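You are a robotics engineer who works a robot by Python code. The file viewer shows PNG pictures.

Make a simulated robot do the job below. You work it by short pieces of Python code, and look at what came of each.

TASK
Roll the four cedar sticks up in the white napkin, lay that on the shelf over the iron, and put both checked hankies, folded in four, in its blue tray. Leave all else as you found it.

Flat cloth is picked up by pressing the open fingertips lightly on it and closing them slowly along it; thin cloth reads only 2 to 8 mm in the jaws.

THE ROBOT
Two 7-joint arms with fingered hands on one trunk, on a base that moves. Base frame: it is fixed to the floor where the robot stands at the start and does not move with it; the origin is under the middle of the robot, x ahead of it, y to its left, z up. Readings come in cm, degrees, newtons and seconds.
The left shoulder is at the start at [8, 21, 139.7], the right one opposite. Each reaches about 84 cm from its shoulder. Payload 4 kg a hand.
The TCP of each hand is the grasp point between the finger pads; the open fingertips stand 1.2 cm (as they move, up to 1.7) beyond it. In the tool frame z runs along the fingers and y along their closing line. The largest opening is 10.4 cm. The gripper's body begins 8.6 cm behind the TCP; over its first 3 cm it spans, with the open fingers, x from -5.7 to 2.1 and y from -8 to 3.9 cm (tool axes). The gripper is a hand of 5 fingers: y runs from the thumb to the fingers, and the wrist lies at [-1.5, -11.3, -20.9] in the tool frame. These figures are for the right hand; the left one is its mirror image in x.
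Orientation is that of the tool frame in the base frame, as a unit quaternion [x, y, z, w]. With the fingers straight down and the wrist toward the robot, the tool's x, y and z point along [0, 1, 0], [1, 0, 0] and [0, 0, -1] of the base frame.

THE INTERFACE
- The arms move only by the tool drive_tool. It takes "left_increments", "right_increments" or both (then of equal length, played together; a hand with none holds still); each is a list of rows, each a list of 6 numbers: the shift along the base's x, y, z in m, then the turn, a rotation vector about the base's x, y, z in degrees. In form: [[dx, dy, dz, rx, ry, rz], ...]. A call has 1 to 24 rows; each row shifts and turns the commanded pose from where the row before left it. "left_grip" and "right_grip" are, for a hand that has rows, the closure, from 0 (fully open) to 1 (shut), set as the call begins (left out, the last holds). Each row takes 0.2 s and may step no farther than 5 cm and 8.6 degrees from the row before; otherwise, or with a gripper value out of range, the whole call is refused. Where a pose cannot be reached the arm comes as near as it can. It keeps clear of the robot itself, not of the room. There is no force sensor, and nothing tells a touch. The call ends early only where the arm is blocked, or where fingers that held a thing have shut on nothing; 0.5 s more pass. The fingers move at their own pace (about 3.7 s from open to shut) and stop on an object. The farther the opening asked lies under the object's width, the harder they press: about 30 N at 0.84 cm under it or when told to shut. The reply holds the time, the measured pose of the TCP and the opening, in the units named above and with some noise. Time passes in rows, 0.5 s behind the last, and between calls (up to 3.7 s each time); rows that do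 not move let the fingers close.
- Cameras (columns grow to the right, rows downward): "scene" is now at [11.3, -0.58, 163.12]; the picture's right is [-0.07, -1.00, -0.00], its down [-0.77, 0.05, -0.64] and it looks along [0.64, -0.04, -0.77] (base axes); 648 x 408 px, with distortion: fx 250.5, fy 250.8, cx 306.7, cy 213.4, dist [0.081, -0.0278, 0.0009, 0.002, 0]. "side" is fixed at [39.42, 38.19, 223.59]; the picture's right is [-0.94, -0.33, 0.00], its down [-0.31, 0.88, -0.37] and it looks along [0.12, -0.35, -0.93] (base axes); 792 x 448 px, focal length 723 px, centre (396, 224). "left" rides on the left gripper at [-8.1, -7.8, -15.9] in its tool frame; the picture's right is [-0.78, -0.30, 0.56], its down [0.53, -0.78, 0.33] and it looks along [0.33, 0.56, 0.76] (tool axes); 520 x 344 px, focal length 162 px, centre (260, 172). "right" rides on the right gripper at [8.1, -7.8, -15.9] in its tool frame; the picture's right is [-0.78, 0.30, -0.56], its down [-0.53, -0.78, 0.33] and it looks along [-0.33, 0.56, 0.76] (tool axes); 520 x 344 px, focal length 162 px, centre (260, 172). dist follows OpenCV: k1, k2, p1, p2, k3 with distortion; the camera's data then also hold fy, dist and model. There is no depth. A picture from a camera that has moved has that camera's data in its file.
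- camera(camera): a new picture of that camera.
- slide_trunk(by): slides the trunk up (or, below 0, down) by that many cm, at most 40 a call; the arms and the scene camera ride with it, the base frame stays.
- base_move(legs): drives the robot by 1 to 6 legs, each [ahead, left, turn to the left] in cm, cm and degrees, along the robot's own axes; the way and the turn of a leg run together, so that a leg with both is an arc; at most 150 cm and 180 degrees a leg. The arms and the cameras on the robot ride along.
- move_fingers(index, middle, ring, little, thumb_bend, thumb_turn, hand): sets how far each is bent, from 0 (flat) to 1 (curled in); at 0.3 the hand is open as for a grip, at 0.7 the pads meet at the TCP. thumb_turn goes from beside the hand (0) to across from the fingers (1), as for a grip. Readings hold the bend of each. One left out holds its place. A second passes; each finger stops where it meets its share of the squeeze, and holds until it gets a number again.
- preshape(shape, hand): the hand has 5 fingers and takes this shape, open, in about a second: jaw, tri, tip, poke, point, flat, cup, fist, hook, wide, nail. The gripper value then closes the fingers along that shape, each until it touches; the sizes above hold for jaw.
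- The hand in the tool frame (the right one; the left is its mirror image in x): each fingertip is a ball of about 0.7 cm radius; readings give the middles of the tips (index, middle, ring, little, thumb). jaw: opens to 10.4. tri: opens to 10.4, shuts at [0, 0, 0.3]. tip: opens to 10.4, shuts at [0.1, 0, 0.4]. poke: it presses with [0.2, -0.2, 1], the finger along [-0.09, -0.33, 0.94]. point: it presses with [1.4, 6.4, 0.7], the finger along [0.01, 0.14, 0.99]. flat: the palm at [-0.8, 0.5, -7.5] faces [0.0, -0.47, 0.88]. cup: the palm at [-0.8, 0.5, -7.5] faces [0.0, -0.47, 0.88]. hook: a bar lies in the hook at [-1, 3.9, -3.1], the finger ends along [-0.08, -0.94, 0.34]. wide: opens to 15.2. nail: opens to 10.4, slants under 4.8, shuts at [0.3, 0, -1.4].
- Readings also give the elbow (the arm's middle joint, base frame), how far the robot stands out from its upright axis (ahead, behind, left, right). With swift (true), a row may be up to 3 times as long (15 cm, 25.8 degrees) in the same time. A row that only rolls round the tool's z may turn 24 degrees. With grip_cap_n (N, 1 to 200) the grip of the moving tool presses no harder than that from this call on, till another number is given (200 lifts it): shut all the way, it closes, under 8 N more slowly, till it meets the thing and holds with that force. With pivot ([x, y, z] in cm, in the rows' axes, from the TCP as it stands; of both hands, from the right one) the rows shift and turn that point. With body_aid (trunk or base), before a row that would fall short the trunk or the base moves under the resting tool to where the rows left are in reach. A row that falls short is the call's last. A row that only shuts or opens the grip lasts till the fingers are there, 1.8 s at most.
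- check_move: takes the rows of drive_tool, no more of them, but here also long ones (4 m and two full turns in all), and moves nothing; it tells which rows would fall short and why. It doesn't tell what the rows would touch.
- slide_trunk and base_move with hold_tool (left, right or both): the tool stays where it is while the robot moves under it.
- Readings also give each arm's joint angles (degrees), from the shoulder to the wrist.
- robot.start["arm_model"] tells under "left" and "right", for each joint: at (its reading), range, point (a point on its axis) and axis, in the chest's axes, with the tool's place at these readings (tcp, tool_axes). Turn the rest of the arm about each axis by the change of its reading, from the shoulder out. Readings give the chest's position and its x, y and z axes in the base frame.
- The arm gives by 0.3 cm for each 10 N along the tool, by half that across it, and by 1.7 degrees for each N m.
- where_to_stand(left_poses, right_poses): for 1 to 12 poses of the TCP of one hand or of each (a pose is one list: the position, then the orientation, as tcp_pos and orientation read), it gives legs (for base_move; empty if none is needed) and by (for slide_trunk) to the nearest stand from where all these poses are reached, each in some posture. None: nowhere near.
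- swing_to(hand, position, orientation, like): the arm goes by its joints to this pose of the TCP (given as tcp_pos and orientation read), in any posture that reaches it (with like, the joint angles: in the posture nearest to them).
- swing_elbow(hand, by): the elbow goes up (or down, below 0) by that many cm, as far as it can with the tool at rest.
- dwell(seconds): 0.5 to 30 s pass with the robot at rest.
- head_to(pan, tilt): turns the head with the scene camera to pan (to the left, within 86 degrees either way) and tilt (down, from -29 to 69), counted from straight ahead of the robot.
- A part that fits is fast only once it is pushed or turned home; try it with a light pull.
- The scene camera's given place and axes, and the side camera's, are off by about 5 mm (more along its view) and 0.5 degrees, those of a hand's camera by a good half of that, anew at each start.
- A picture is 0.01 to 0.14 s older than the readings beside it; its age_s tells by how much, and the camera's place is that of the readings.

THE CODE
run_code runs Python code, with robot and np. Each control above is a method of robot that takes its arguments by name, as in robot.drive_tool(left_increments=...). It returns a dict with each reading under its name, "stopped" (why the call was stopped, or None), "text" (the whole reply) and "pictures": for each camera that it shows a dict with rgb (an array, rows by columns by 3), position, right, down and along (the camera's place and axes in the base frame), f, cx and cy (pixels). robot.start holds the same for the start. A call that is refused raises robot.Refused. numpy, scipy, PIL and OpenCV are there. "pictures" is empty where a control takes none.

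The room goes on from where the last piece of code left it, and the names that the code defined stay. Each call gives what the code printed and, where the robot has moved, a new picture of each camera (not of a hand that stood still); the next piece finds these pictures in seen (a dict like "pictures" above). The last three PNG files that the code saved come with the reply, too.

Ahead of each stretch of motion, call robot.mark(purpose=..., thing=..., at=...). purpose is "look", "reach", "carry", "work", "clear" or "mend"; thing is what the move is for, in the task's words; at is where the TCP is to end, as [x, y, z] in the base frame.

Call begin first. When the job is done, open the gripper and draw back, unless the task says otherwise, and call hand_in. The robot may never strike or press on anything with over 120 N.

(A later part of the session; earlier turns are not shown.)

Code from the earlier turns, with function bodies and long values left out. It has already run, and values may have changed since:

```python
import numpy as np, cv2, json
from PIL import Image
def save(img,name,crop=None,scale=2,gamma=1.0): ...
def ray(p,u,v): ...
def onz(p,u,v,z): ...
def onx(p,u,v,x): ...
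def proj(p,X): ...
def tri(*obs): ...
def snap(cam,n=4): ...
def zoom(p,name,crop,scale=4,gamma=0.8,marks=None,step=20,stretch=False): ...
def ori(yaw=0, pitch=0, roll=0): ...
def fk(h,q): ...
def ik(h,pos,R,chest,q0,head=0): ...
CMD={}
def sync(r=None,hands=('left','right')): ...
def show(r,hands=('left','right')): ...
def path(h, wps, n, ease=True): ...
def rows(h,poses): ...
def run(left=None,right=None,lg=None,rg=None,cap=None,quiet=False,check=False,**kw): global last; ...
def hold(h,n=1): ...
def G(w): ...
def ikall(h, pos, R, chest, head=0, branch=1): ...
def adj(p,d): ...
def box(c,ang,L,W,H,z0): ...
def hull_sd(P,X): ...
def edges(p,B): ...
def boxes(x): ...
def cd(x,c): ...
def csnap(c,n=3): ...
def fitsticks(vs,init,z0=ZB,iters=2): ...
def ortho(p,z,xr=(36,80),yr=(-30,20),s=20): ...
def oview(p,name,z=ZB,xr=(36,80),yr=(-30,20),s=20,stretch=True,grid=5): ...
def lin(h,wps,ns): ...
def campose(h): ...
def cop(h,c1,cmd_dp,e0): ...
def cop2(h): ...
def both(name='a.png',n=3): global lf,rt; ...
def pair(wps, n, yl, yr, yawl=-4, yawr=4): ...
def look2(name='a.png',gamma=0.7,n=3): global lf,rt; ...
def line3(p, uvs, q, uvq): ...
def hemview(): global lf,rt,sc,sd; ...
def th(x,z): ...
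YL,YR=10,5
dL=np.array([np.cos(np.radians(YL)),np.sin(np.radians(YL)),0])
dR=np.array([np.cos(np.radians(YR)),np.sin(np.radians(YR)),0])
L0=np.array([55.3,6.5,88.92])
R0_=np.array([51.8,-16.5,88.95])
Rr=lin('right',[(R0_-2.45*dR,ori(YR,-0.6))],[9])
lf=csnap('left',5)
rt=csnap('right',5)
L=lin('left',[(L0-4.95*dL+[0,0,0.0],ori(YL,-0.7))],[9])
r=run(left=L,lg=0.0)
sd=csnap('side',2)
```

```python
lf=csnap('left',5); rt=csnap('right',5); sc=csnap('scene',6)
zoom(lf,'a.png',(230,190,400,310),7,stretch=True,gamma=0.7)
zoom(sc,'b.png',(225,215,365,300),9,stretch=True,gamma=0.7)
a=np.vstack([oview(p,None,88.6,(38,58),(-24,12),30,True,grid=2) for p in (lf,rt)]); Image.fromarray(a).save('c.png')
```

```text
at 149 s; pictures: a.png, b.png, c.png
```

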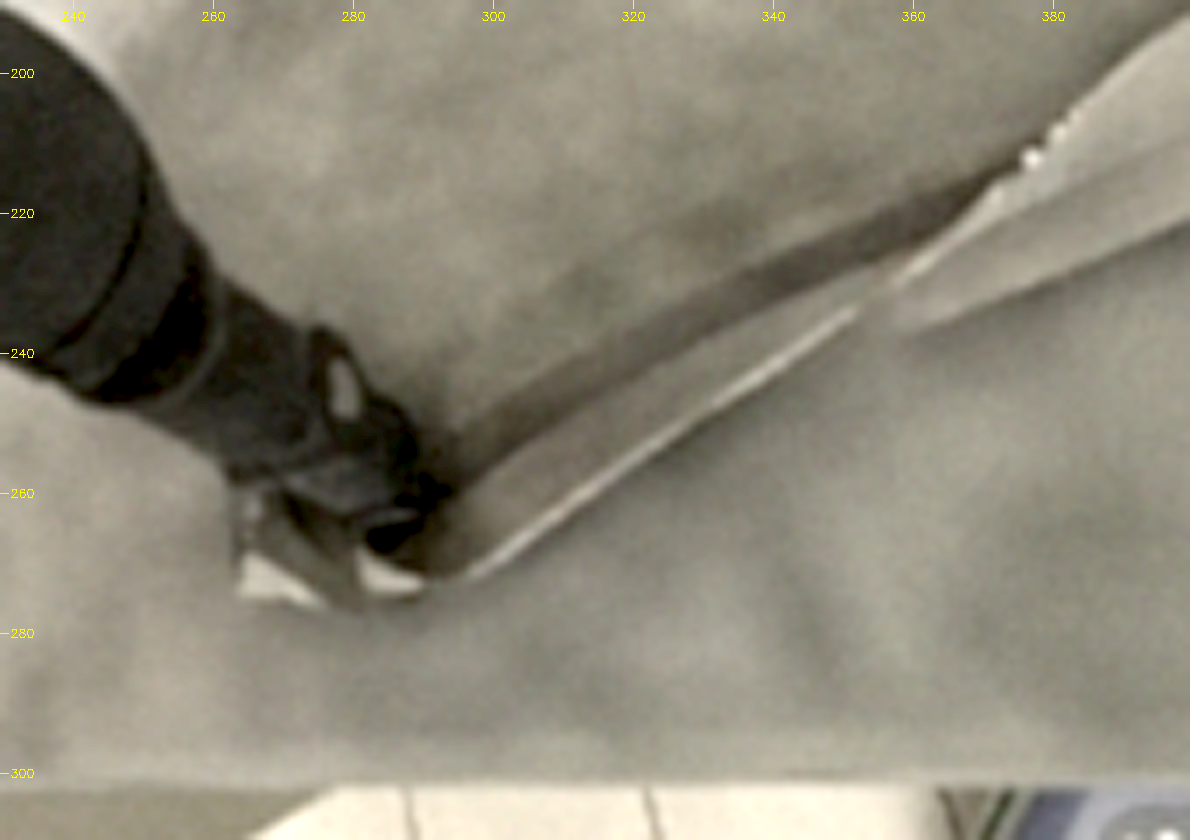

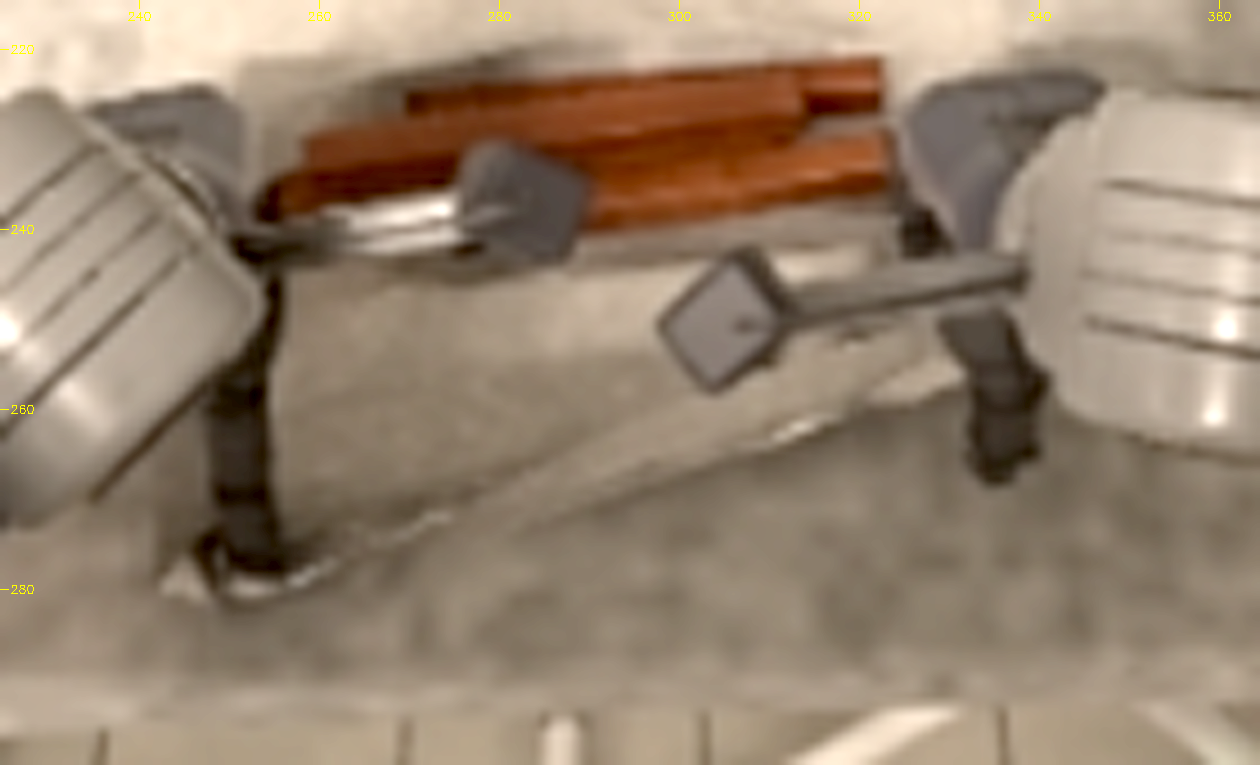

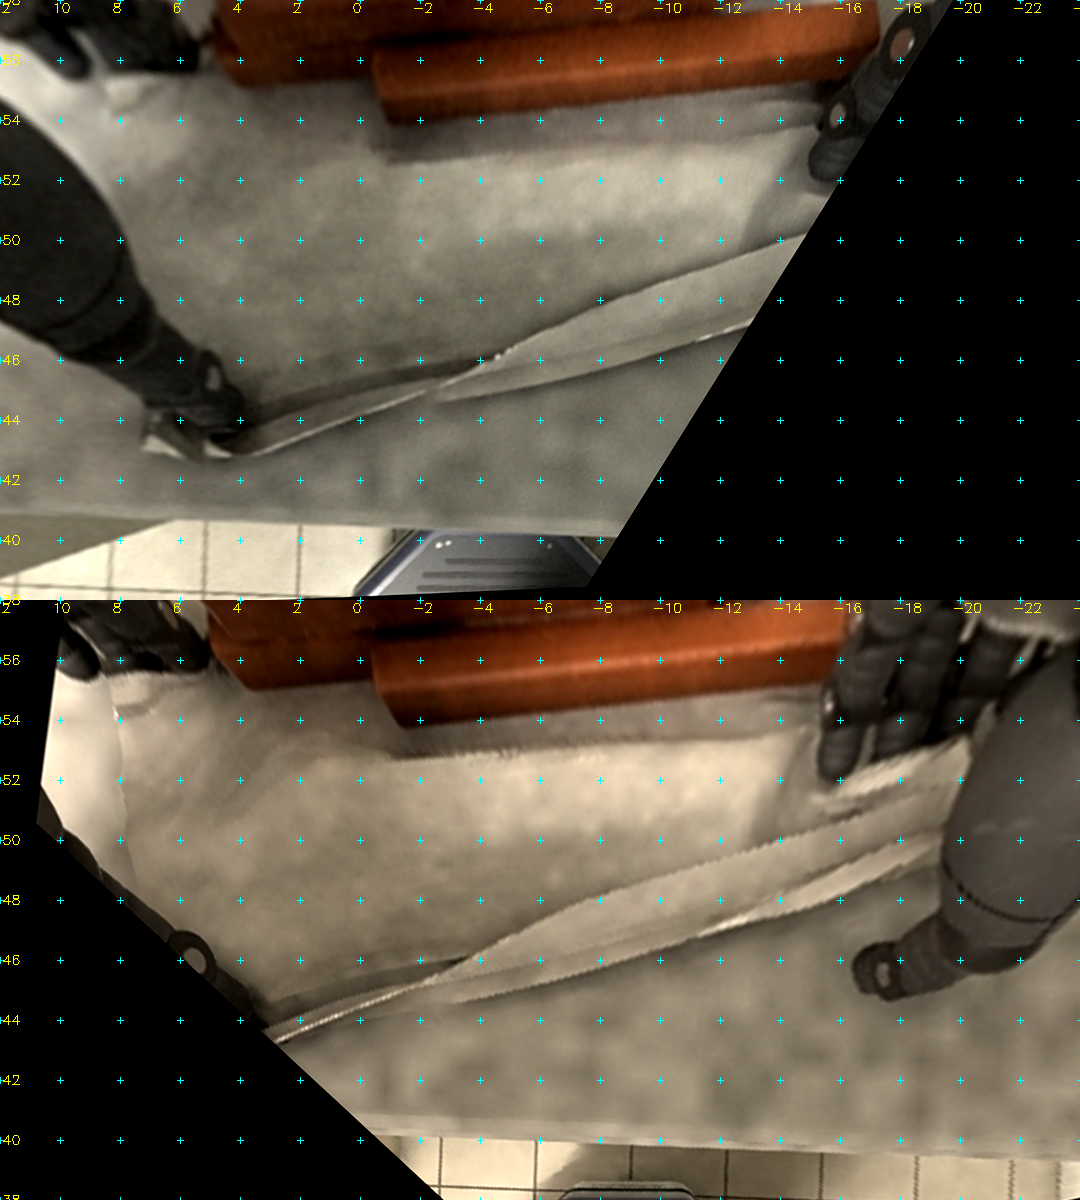

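```python
p=CMD['left'][0].copy()
L=path('left',[(p+[0,0,0.5],None),(p-3.2*dL+[0,0,0.5],ori(YL,-0.3)),(p-3.2*dL+[0,0,0.05],ori(YL,0.2))],[2,6,2])
L=L+[L[-1]]*4
q=CMD['right'][0].copy()
R1=path('right',[(q-1.8*dR,None),(q-1.9*dR+[0,0,2.0],None)],[3,2])
r=run(left=L[:5],right=R1,quiet=True)
R2=path('right',[((51.2,-17.1,91.0),ori(YR,0.3)),((51.3,-17.1,89.6),None),((51.3,-17.1,88.9),None)],[5,2,2])
r=run(left=L[5:],right=R2,rg=G(1.5))
look2()
sd=csnap('side',2); oview(sd,'b.png',88.5,(34,76),(-30,20),18,True)
a=np.vstack([oview(p_,None,88.6,(38,58),(-24,12),30,True,grid=2) for p_ in (lf,rt)]); Image.fromarray(a).save('c.png')
```

```text
t 153.0 stopped None
left [47.15, 5.0, 89.07] err [-0.12 -0.08  0.1 ] [-0.1 -0.5  0.1] w 10.37 bend [0.3, 0.3, 0.3, 0.31, 0.3, 0.97]
   tips [[-0.67, 5.92, 0.35], [1.04, 6.04, 0.35], [2.87, 5.98, -0.01], [4.3, 5.66, -1.89], [0.0, -5.92, 0.21]] q [53.3, 29.7, -94.0, 111.3, -1.5, -86.6, 57.5] elb [18.4, 27.1, 99.8]
right [51.2, -17.03, 89.21] err [-0.1   0.07  0.31] [-0.   0.3  0.2] w 1.4 bend [0.64, 0.64, 0.64, 0.64, 0.65, 1.0]
   tips [[0.6, 1.46, 0.39], [-1.12, 1.42, 0.41], [-2.76, 1.46, 0.09], [-4.31, 1.69, -1.24], [-0.05, -1.46, 0.29]] q [41.8, 64.5, -105.6, 103.4, -153.9, 67.0, -108.5] elb [29.9, -47.7, 113.3]
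at 153 s; pictures: scene, right, left, side, a.png, b.png, c.png
```

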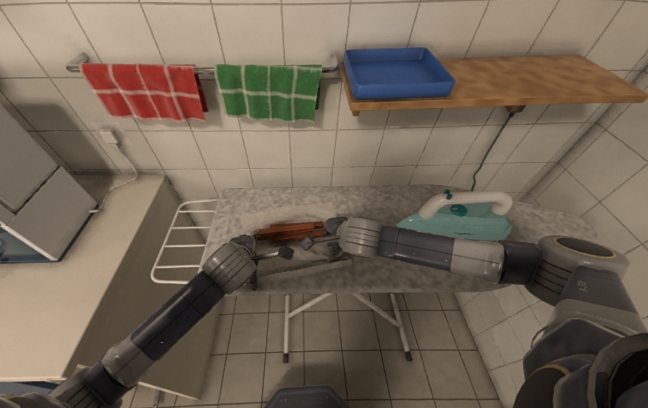

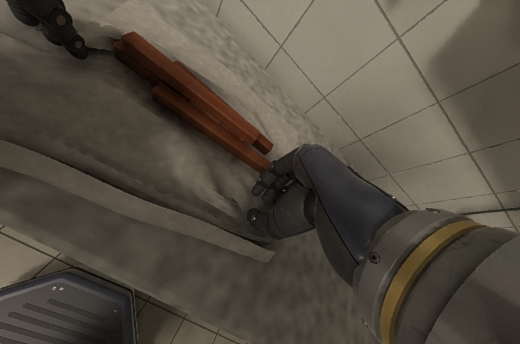

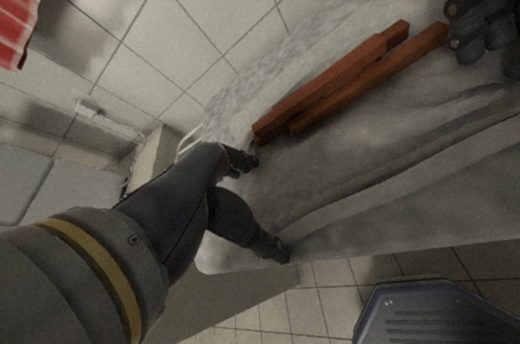

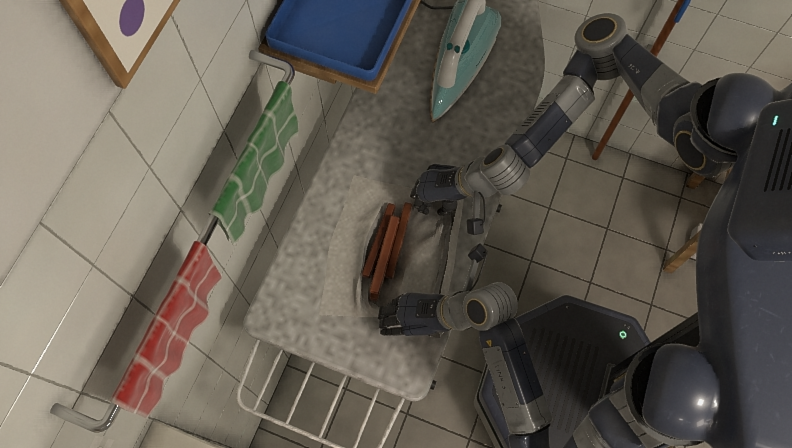

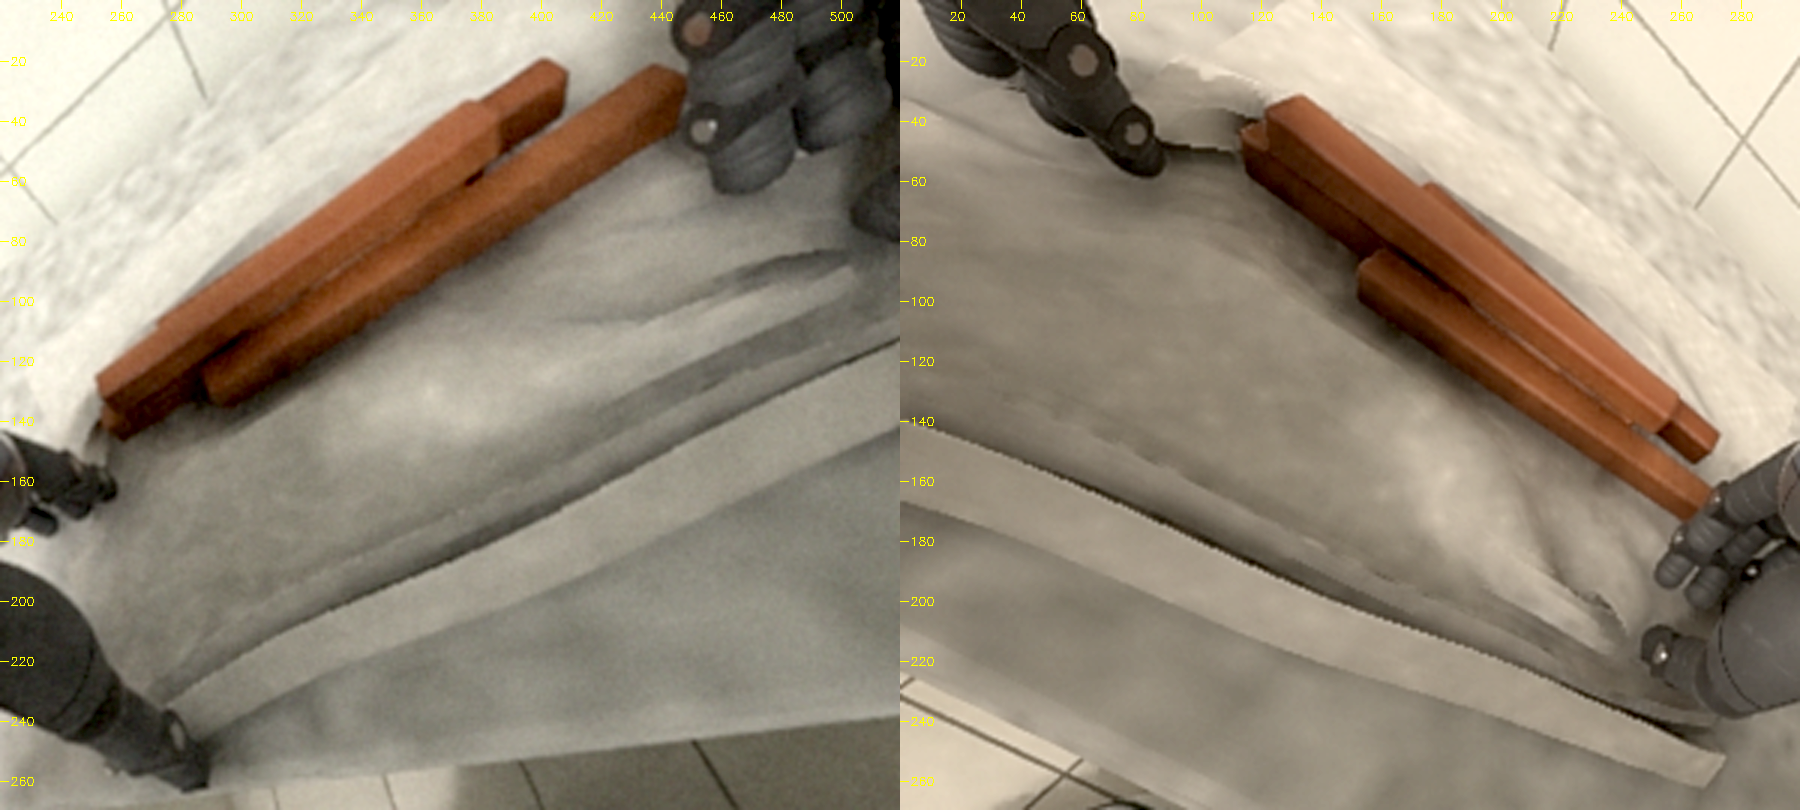

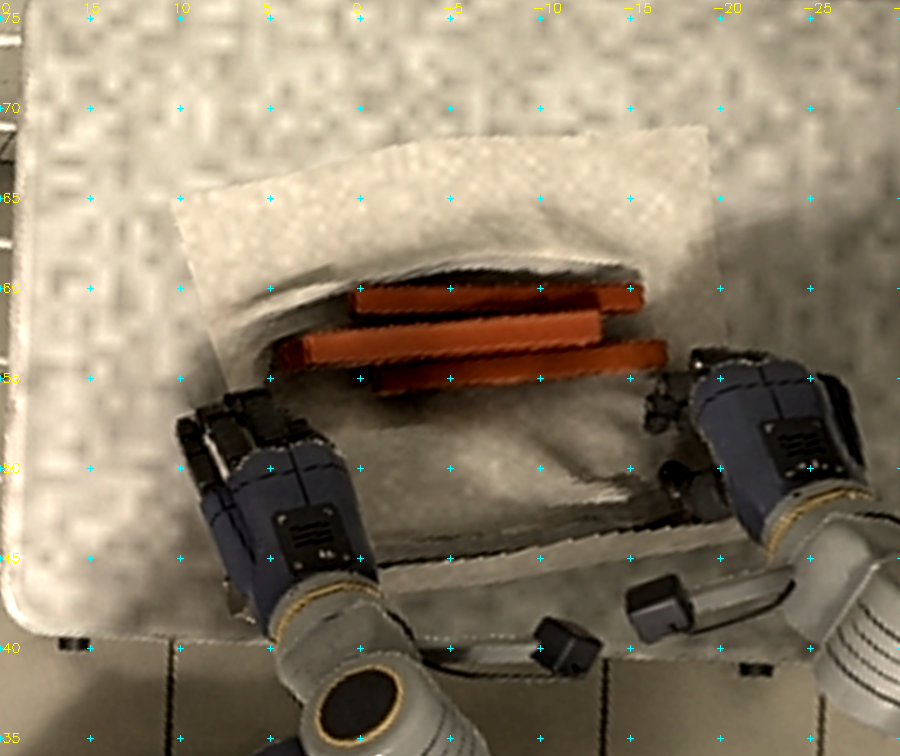

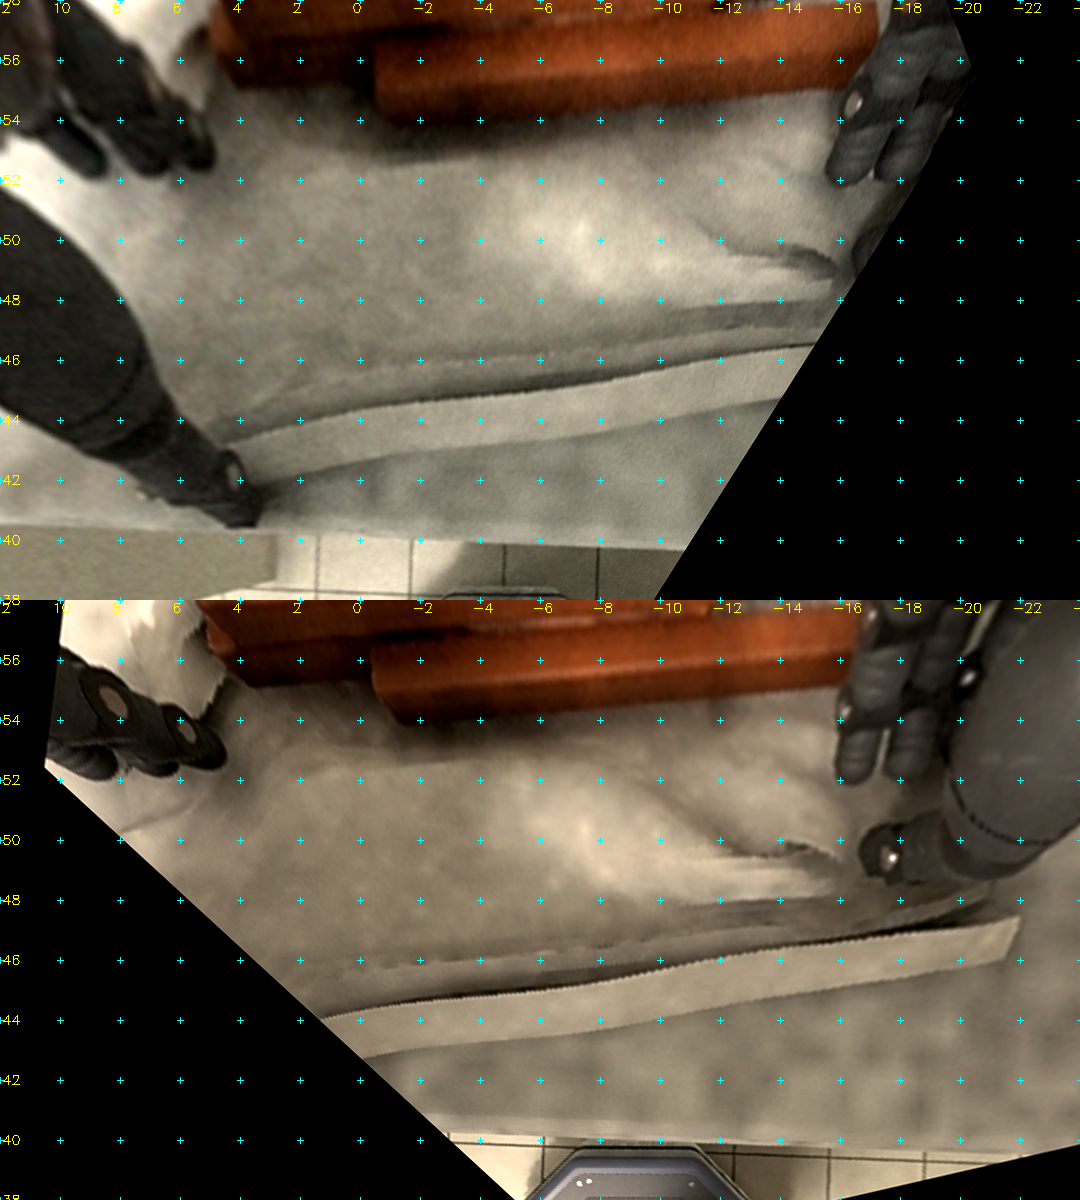

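```python
q=CMD['right'][0].copy()
Rr=lin('right',[(q-3.9*dR+[0,0,0.03],ori(YR,0.4))],[14])
r=run(right=Rr,rg=G(9.3))
look2()
sd=csnap('side',2); oview(sd,'b.png',88.5,(34,76),(-30,20),18,True)
a=np.vstack([oview(p_,None,88.6,(38,58),(-24,12),30,True,grid=2) for p_ in (lf,rt)]); Image.fromarray(a).save('c.png')
```

```text
t 156.2 stopped None
right [47.4, -17.35, 89.07] err [-0.01  0.09  0.14] [ 0.  -0.4  0.1] w 9.07 bend [0.35, 0.34, 0.34, 0.35, 0.36, 0.98]
   tips [[0.7, 5.27, 0.38], [-1.08, 5.34, 0.39], [-2.73, 5.37, -0.07], [-4.26, 5.27, -1.68], [-0.01, -5.39, 0.32]] q [45.8, 63.1, -110.7, 111.1, -159.8, 70.3, -103.7] elb [28.3, -48.8, 112.8]
at 156 s; pictures: scene, right, side, a.png, b.png, c.png
```

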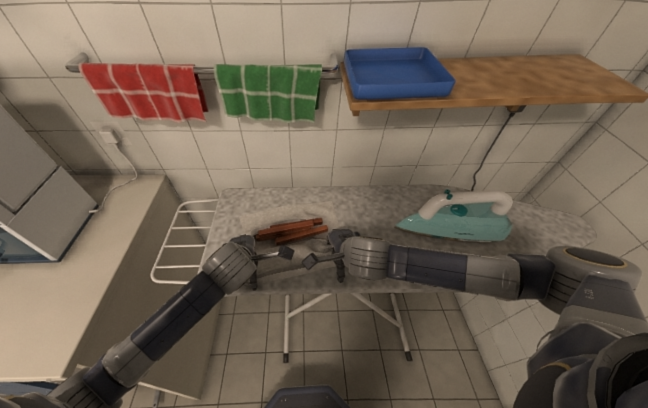

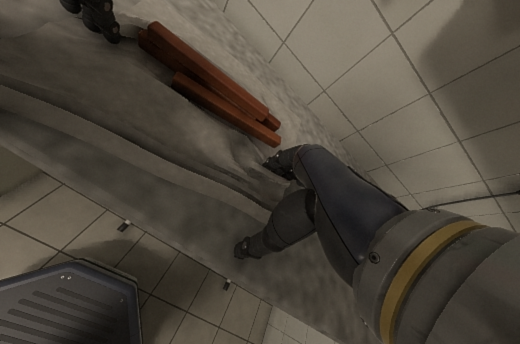

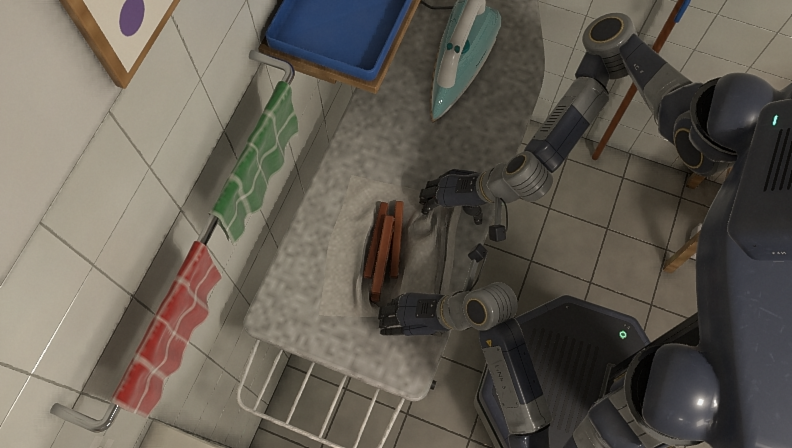

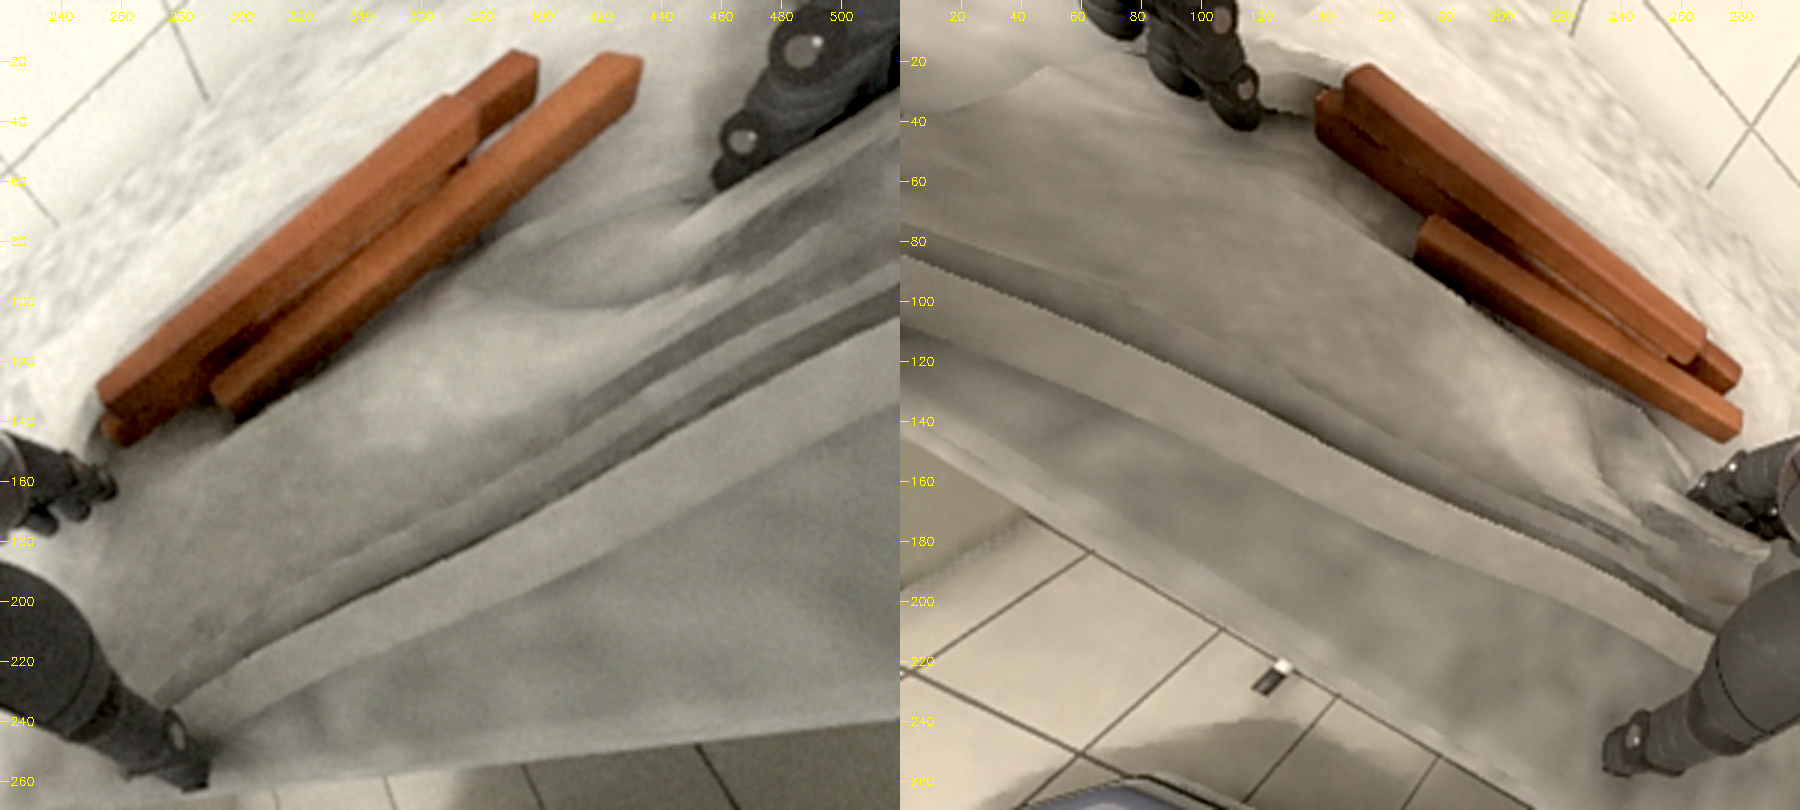

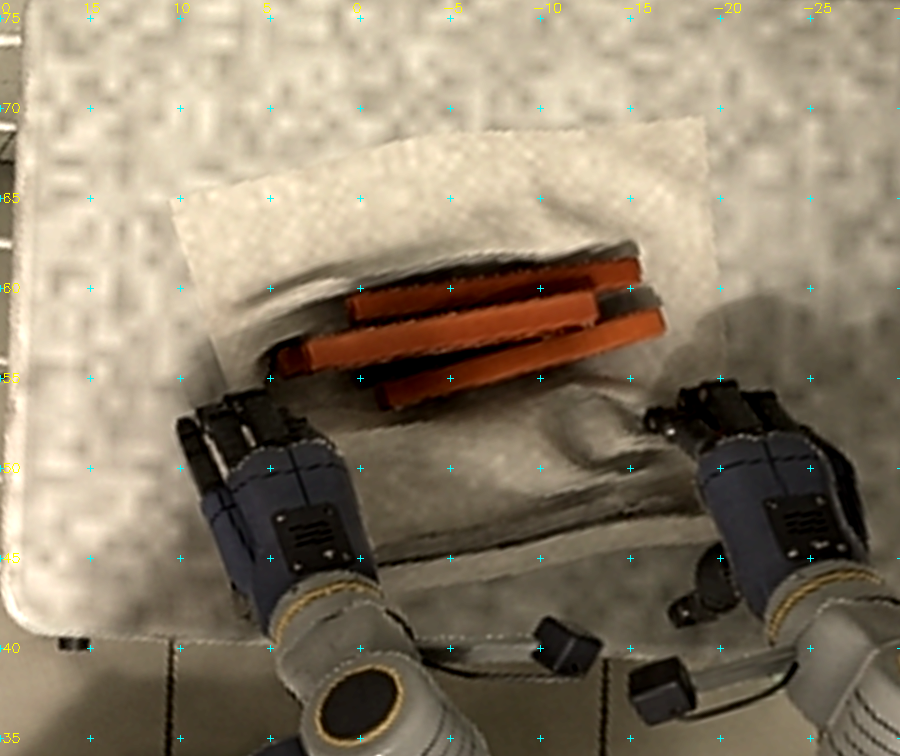

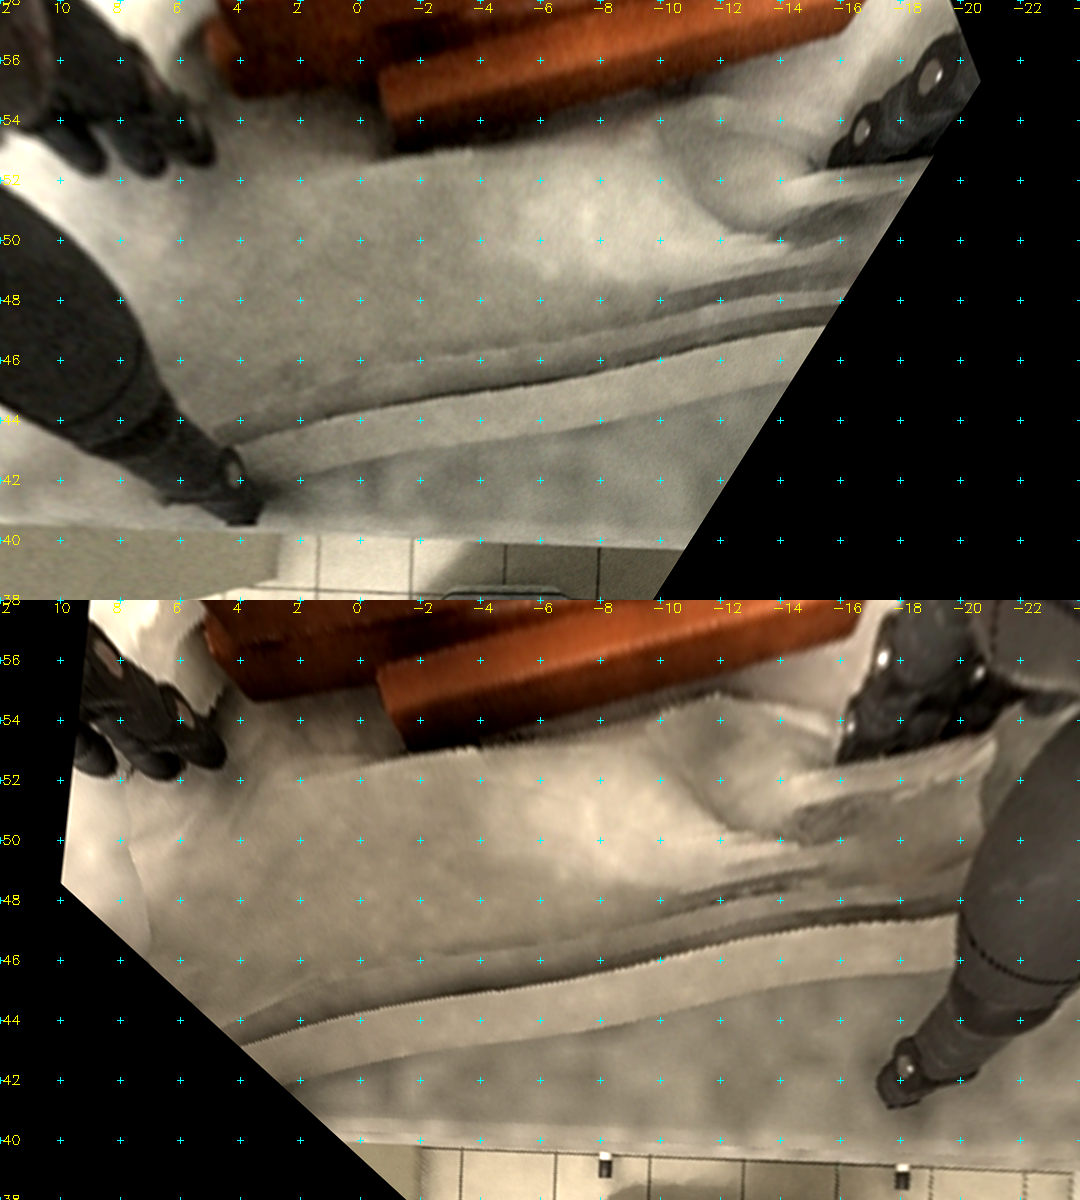

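```python
robot.mark(purpose='reach',thing='white napkin (far edge)',at=[63.5,7.4,88.9])
p=CMD['left'][0].copy(); q=CMD['right'][0].copy()
L=path('left',[(p+[0.3,0,3.0],None),((56,6.8,95.0),ori(11,0)),((63.4,7.4,92.2),ori(12,-0.5))],[2,5,6])
Rr=path('right',[(q+[0.3,0,3.0],None),((58,-16.8,95.0),ori(4,0.5)),((67.1,-16.4,92.2),ori(4,0.7))],[2,5,6])
run(left=L,right=Rr,check=True)
r=run(left=L,right=Rr,lg=G(2.2),rg=G(2.2))
both()
sd=csnap('side',3); oview(sd,'b.png',88.2,(34,76),(-30,20),18,True)
a=np.vstack([oview(p_,None,88.2,(52,74),(-24,14),30,True,grid=2) for p_ in (lf,rt)]); Image.fromarray(a).save('c.png')
```

```text
left rows 13 max step 2.25 0.2
right rows 13 max step 2.66 0.2
every row is in reach
left fingertips at the last pose, as now bent (base frame): [[69.2, 7.9, 91.8], [68.8, 9.6, 91.7], [68.5, 11.2, 92.1], [68.0, 12.7, 94.0], [57.5, 6.0, 92.0]]
right fingertips at the last pose, as now bent (base frame): [[72.2, -15.4, 91.7], [72.4, -17.1, 91.7], [72.6, -18.7, 92.1], [72.6, -20.3, 93.8], [61.6, -16.7, 91.7]]
t 159.4 stopped None
left [63.32, 7.35, 92.14] err [-0.08 -0.05 -0.06] [0.2 0.2 0. ] w 2.13 bend [0.62, 0.62, 0.61, 0.62, 0.62, 1.0]
   tips [[-0.58, 1.78, 0.4], [1.11, 1.82, 0.39], [2.82, 1.95, 0.02], [4.29, 1.96, -1.19], [0.01, -1.86, 0.26]] q [27.4, 49.7, -65.0, 80.3, 16.7, -78.5, 50.7] elb [30.0, 25.8, 105.7]
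right [66.97, -16.33, 92.11] err [-0.13  0.07 -0.09] [-0.1  0.3  0.1] w 2.19 bend [0.61, 0.62, 0.61, 0.61, 0.61, 1.0]
   tips [[0.58, 1.89, 0.39], [-1.2, 1.76, 0.45], [-2.77, 1.9, 0.01], [-4.37, 2.05, -1.19], [0.06, -1.92, 0.39]] q [23.9, 72.6, -92.2, 69.2, -135.5, 56.3, -126.4] elb [36.2, -41.6, 116.8]
at 159 s; pictures: scene, right, left, side, a.png, b.png, c.png
```

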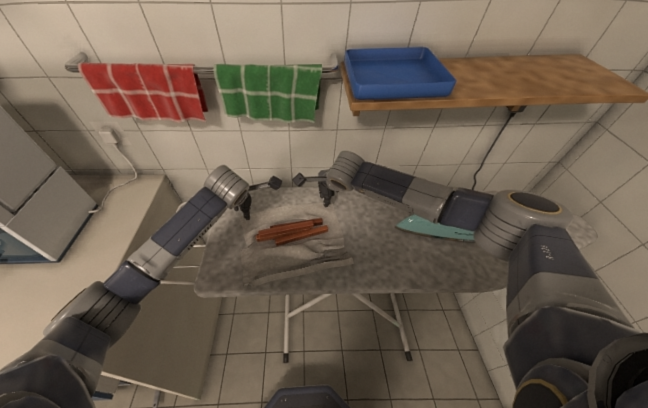

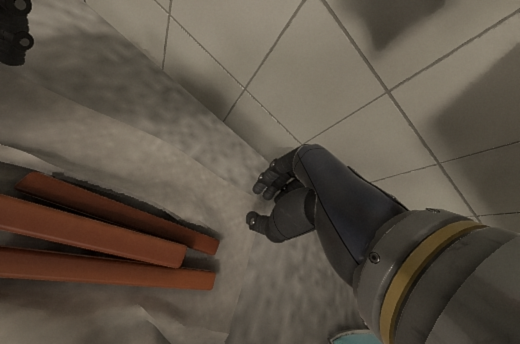

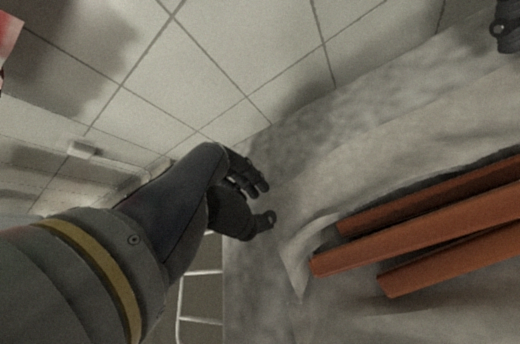

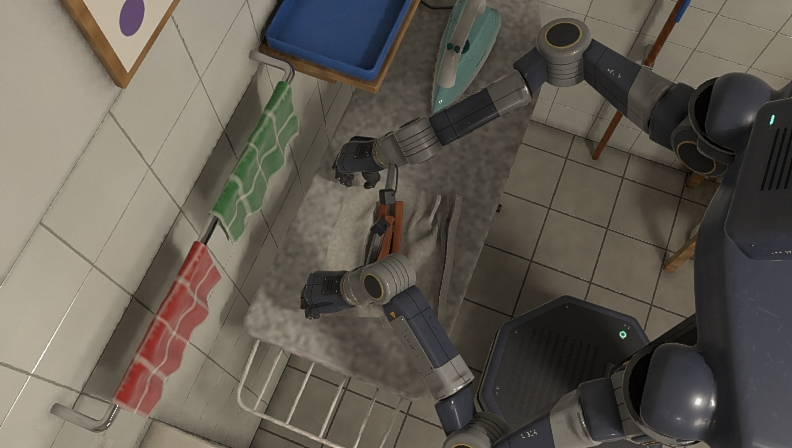

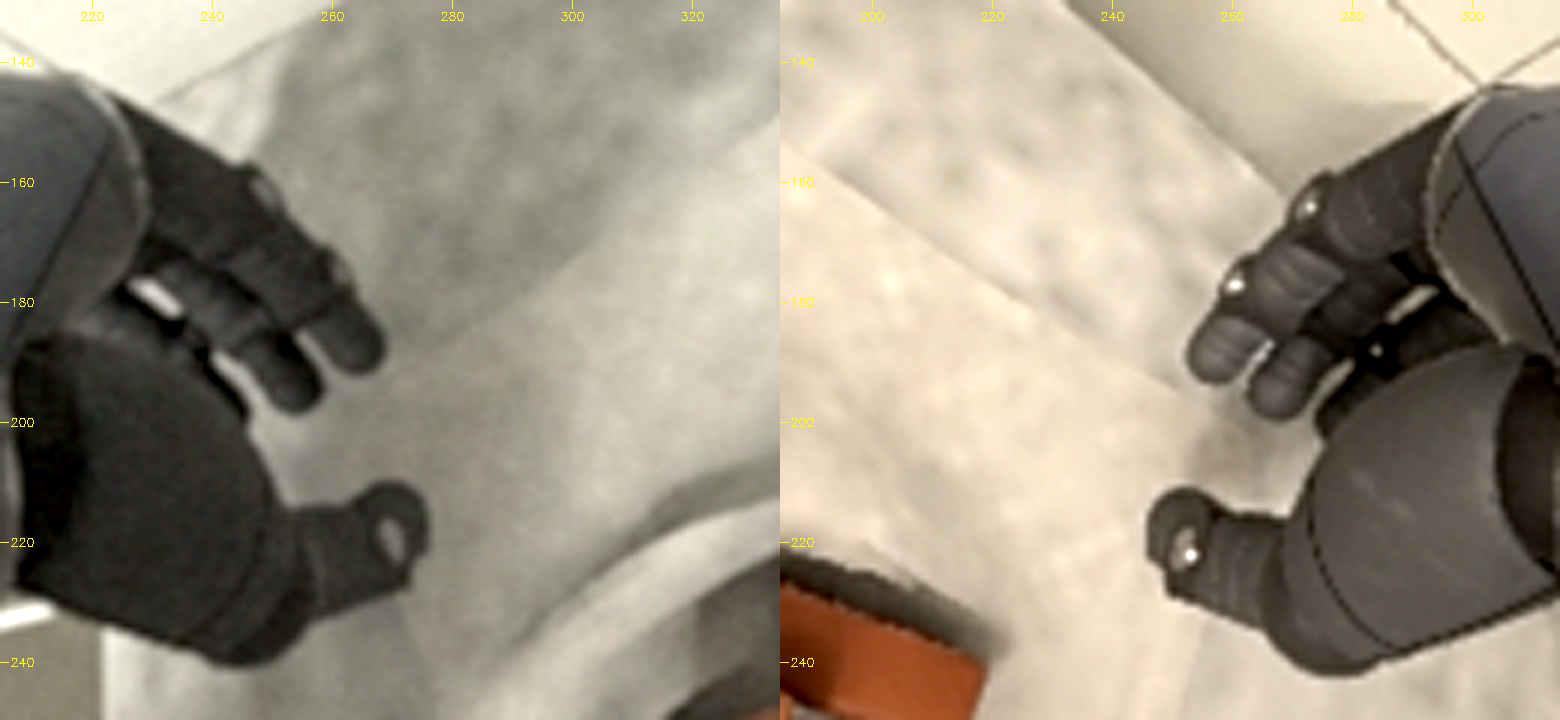

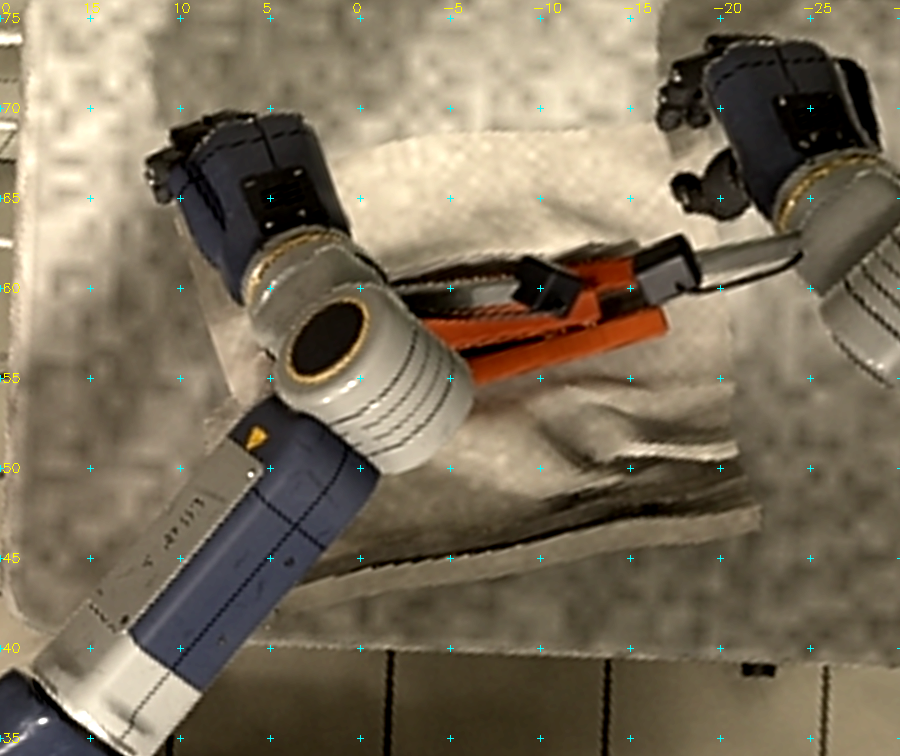

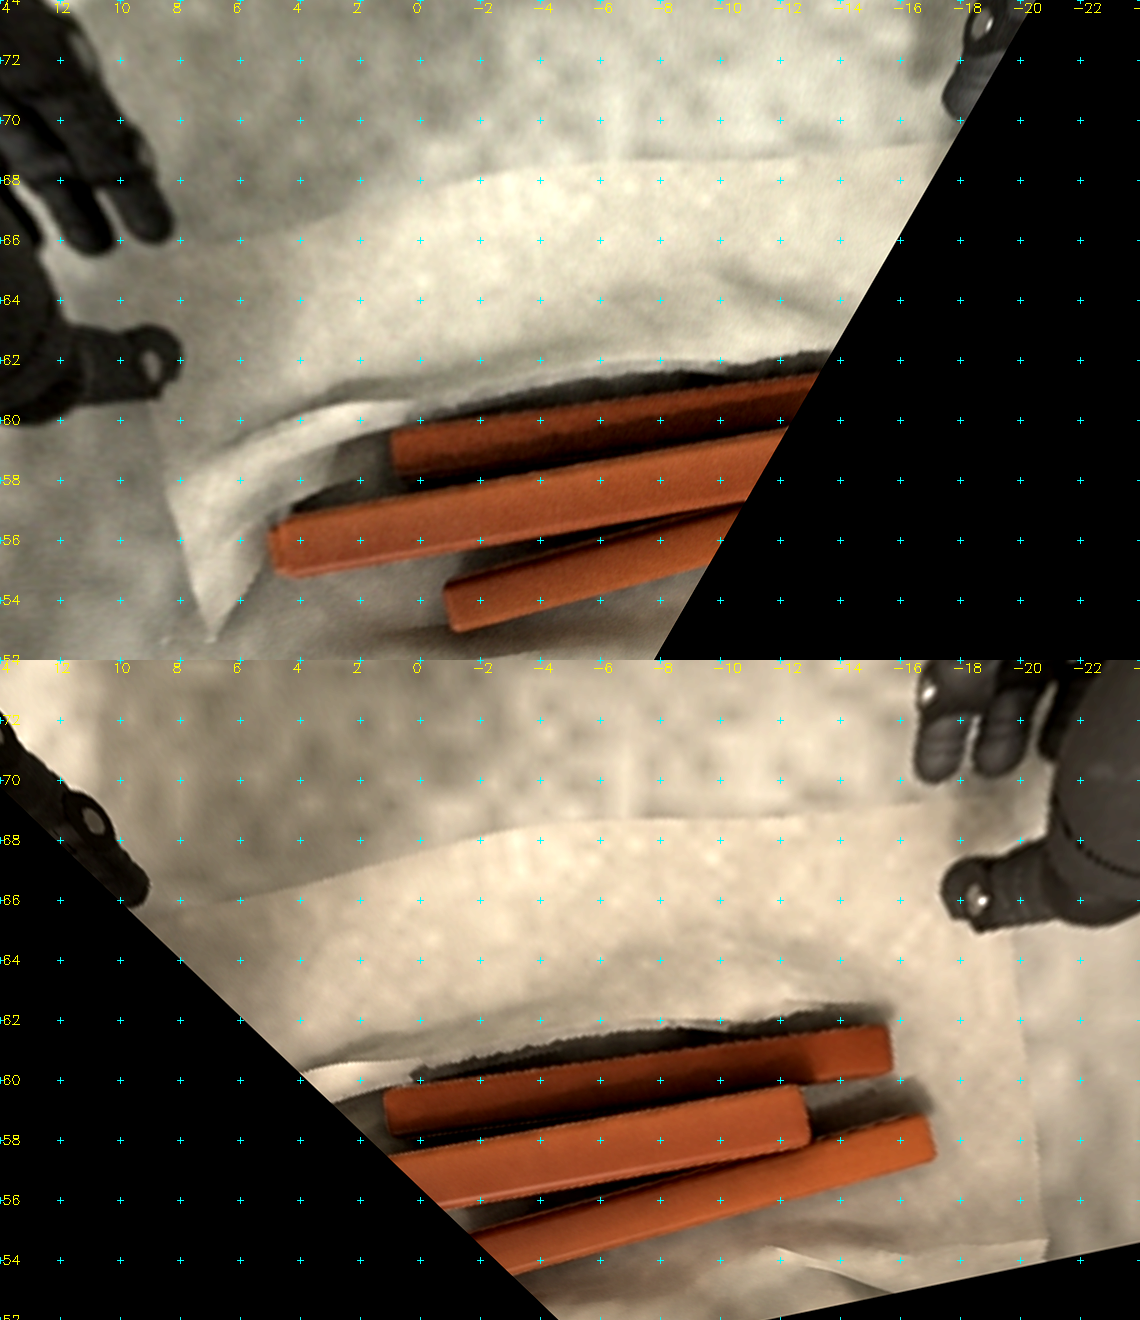

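```python
L=path('left',[((63.5,7.4,89.6),ori(12,0.2)),((63.5,7.4,88.88),None)],[3,2])
Rr=path('right',[((67.1,-16.4,89.6),ori(4,0.4)),((67.1,-16.4,88.88),None)],[3,2])
r=run(left=L,right=Rr)
both('a.png')
dL=np.array([np.cos(np.radians(12)),np.sin(np.radians(12)),0]); dR=np.array([np.cos(np.radians(4)),np.sin(np.radians(4)),0])
ok=all(0.15<r[h+'_tcp_pos'][2]-88.88<0.5 for h in ('left','right'))
if ok:
    robot.mark(purpose='work',thing='white napkin (pinch the far edge)',at=[64.5,7.6,88.9])
    L=lin('left',[(CMD['left'][0]+1.05*dL,None),(None,None)],[4,2]); Rr=lin('right',[(CMD['right'][0]+0.8*dR,None),(None,None)],[4,2])
    r=run(left=L,right=Rr,lg=1,rg=1,cap=20)
    both('b.png')
    look2('c.png')
```

```text
t 160.8 stopped None
left [63.41, 7.34, 89.21] err [-0.09 -0.06  0.33] [-0.2 -0.3 -0.1] w 2.16 bend [0.62, 0.62, 0.61, 0.62, 0.62, 1.0]
   tips [[-0.58, 1.78, 0.4], [1.11, 1.82, 0.39], [2.82, 1.95, 0.02], [4.29, 1.96, -1.19], [0.01, -1.86, 0.26]] q [28.2, 47.2, -67.7, 77.8, 14.3, -73.1, 52.3] elb [29.1, 25.7, 104.8]
right [67.01, -16.28, 89.15] err [-0.09  0.12  0.27] [-0.1 -0.2  0.1] w 2.27 bend [0.61, 0.62, 0.61, 0.61, 0.61, 1.0]
   tips [[0.58, 1.89, 0.39], [-1.2, 1.76, 0.45], [-2.77, 1.9, 0.01], [-4.37, 2.05, -1.19], [0.06, -1.92, 0.39]] q [22.8, 69.1, -92.8, 65.9, -138.5, 53.1, -126.2] elb [35.9, -40.8, 115.1]
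t 162.5 stopped None
left [64.41, 7.4, 89.21] err [-0.12 -0.22  0.33] [-0.3 -0.2 -0.1] w 0.0 bend [0.7, 0.72, 0.72, 0.72, 0.7, 1.0]
   tips [[-0.73, 0.15, 0.31], [1.08, 0.1, 0.43], [2.71, -0.01, -0.02], [4.36, 0.1, -1.18], [0.11, -0.74, 0.28]] q [26.8, 48.5, -66.7, 75.0, 15.4, -71.9, 51.6] elb [29.8, 25.4, 105.2]
right [67.7, -16.18, 89.15] err [-0.2   0.16  0.27] [-0.   0.1  0.1] w 0.0 bend [0.71, 0.72, 0.72, 0.72, 0.7, 1.0]
   tips [[0.66, -0.14, 0.3], [-1.09, 0.13, 0.24], [-2.68, 0.01, 0.12], [-4.2, 0.18, -1.15], [-0.15, -0.74, 0.31]] q [21.6, 69.4, -92.3, 63.4, -136.9, 52.3, -127.7] elb [36.2, -40.3, 115.2]
at 163 s; pictures: scene, right, left, side, a.png, b.png, c.png
```

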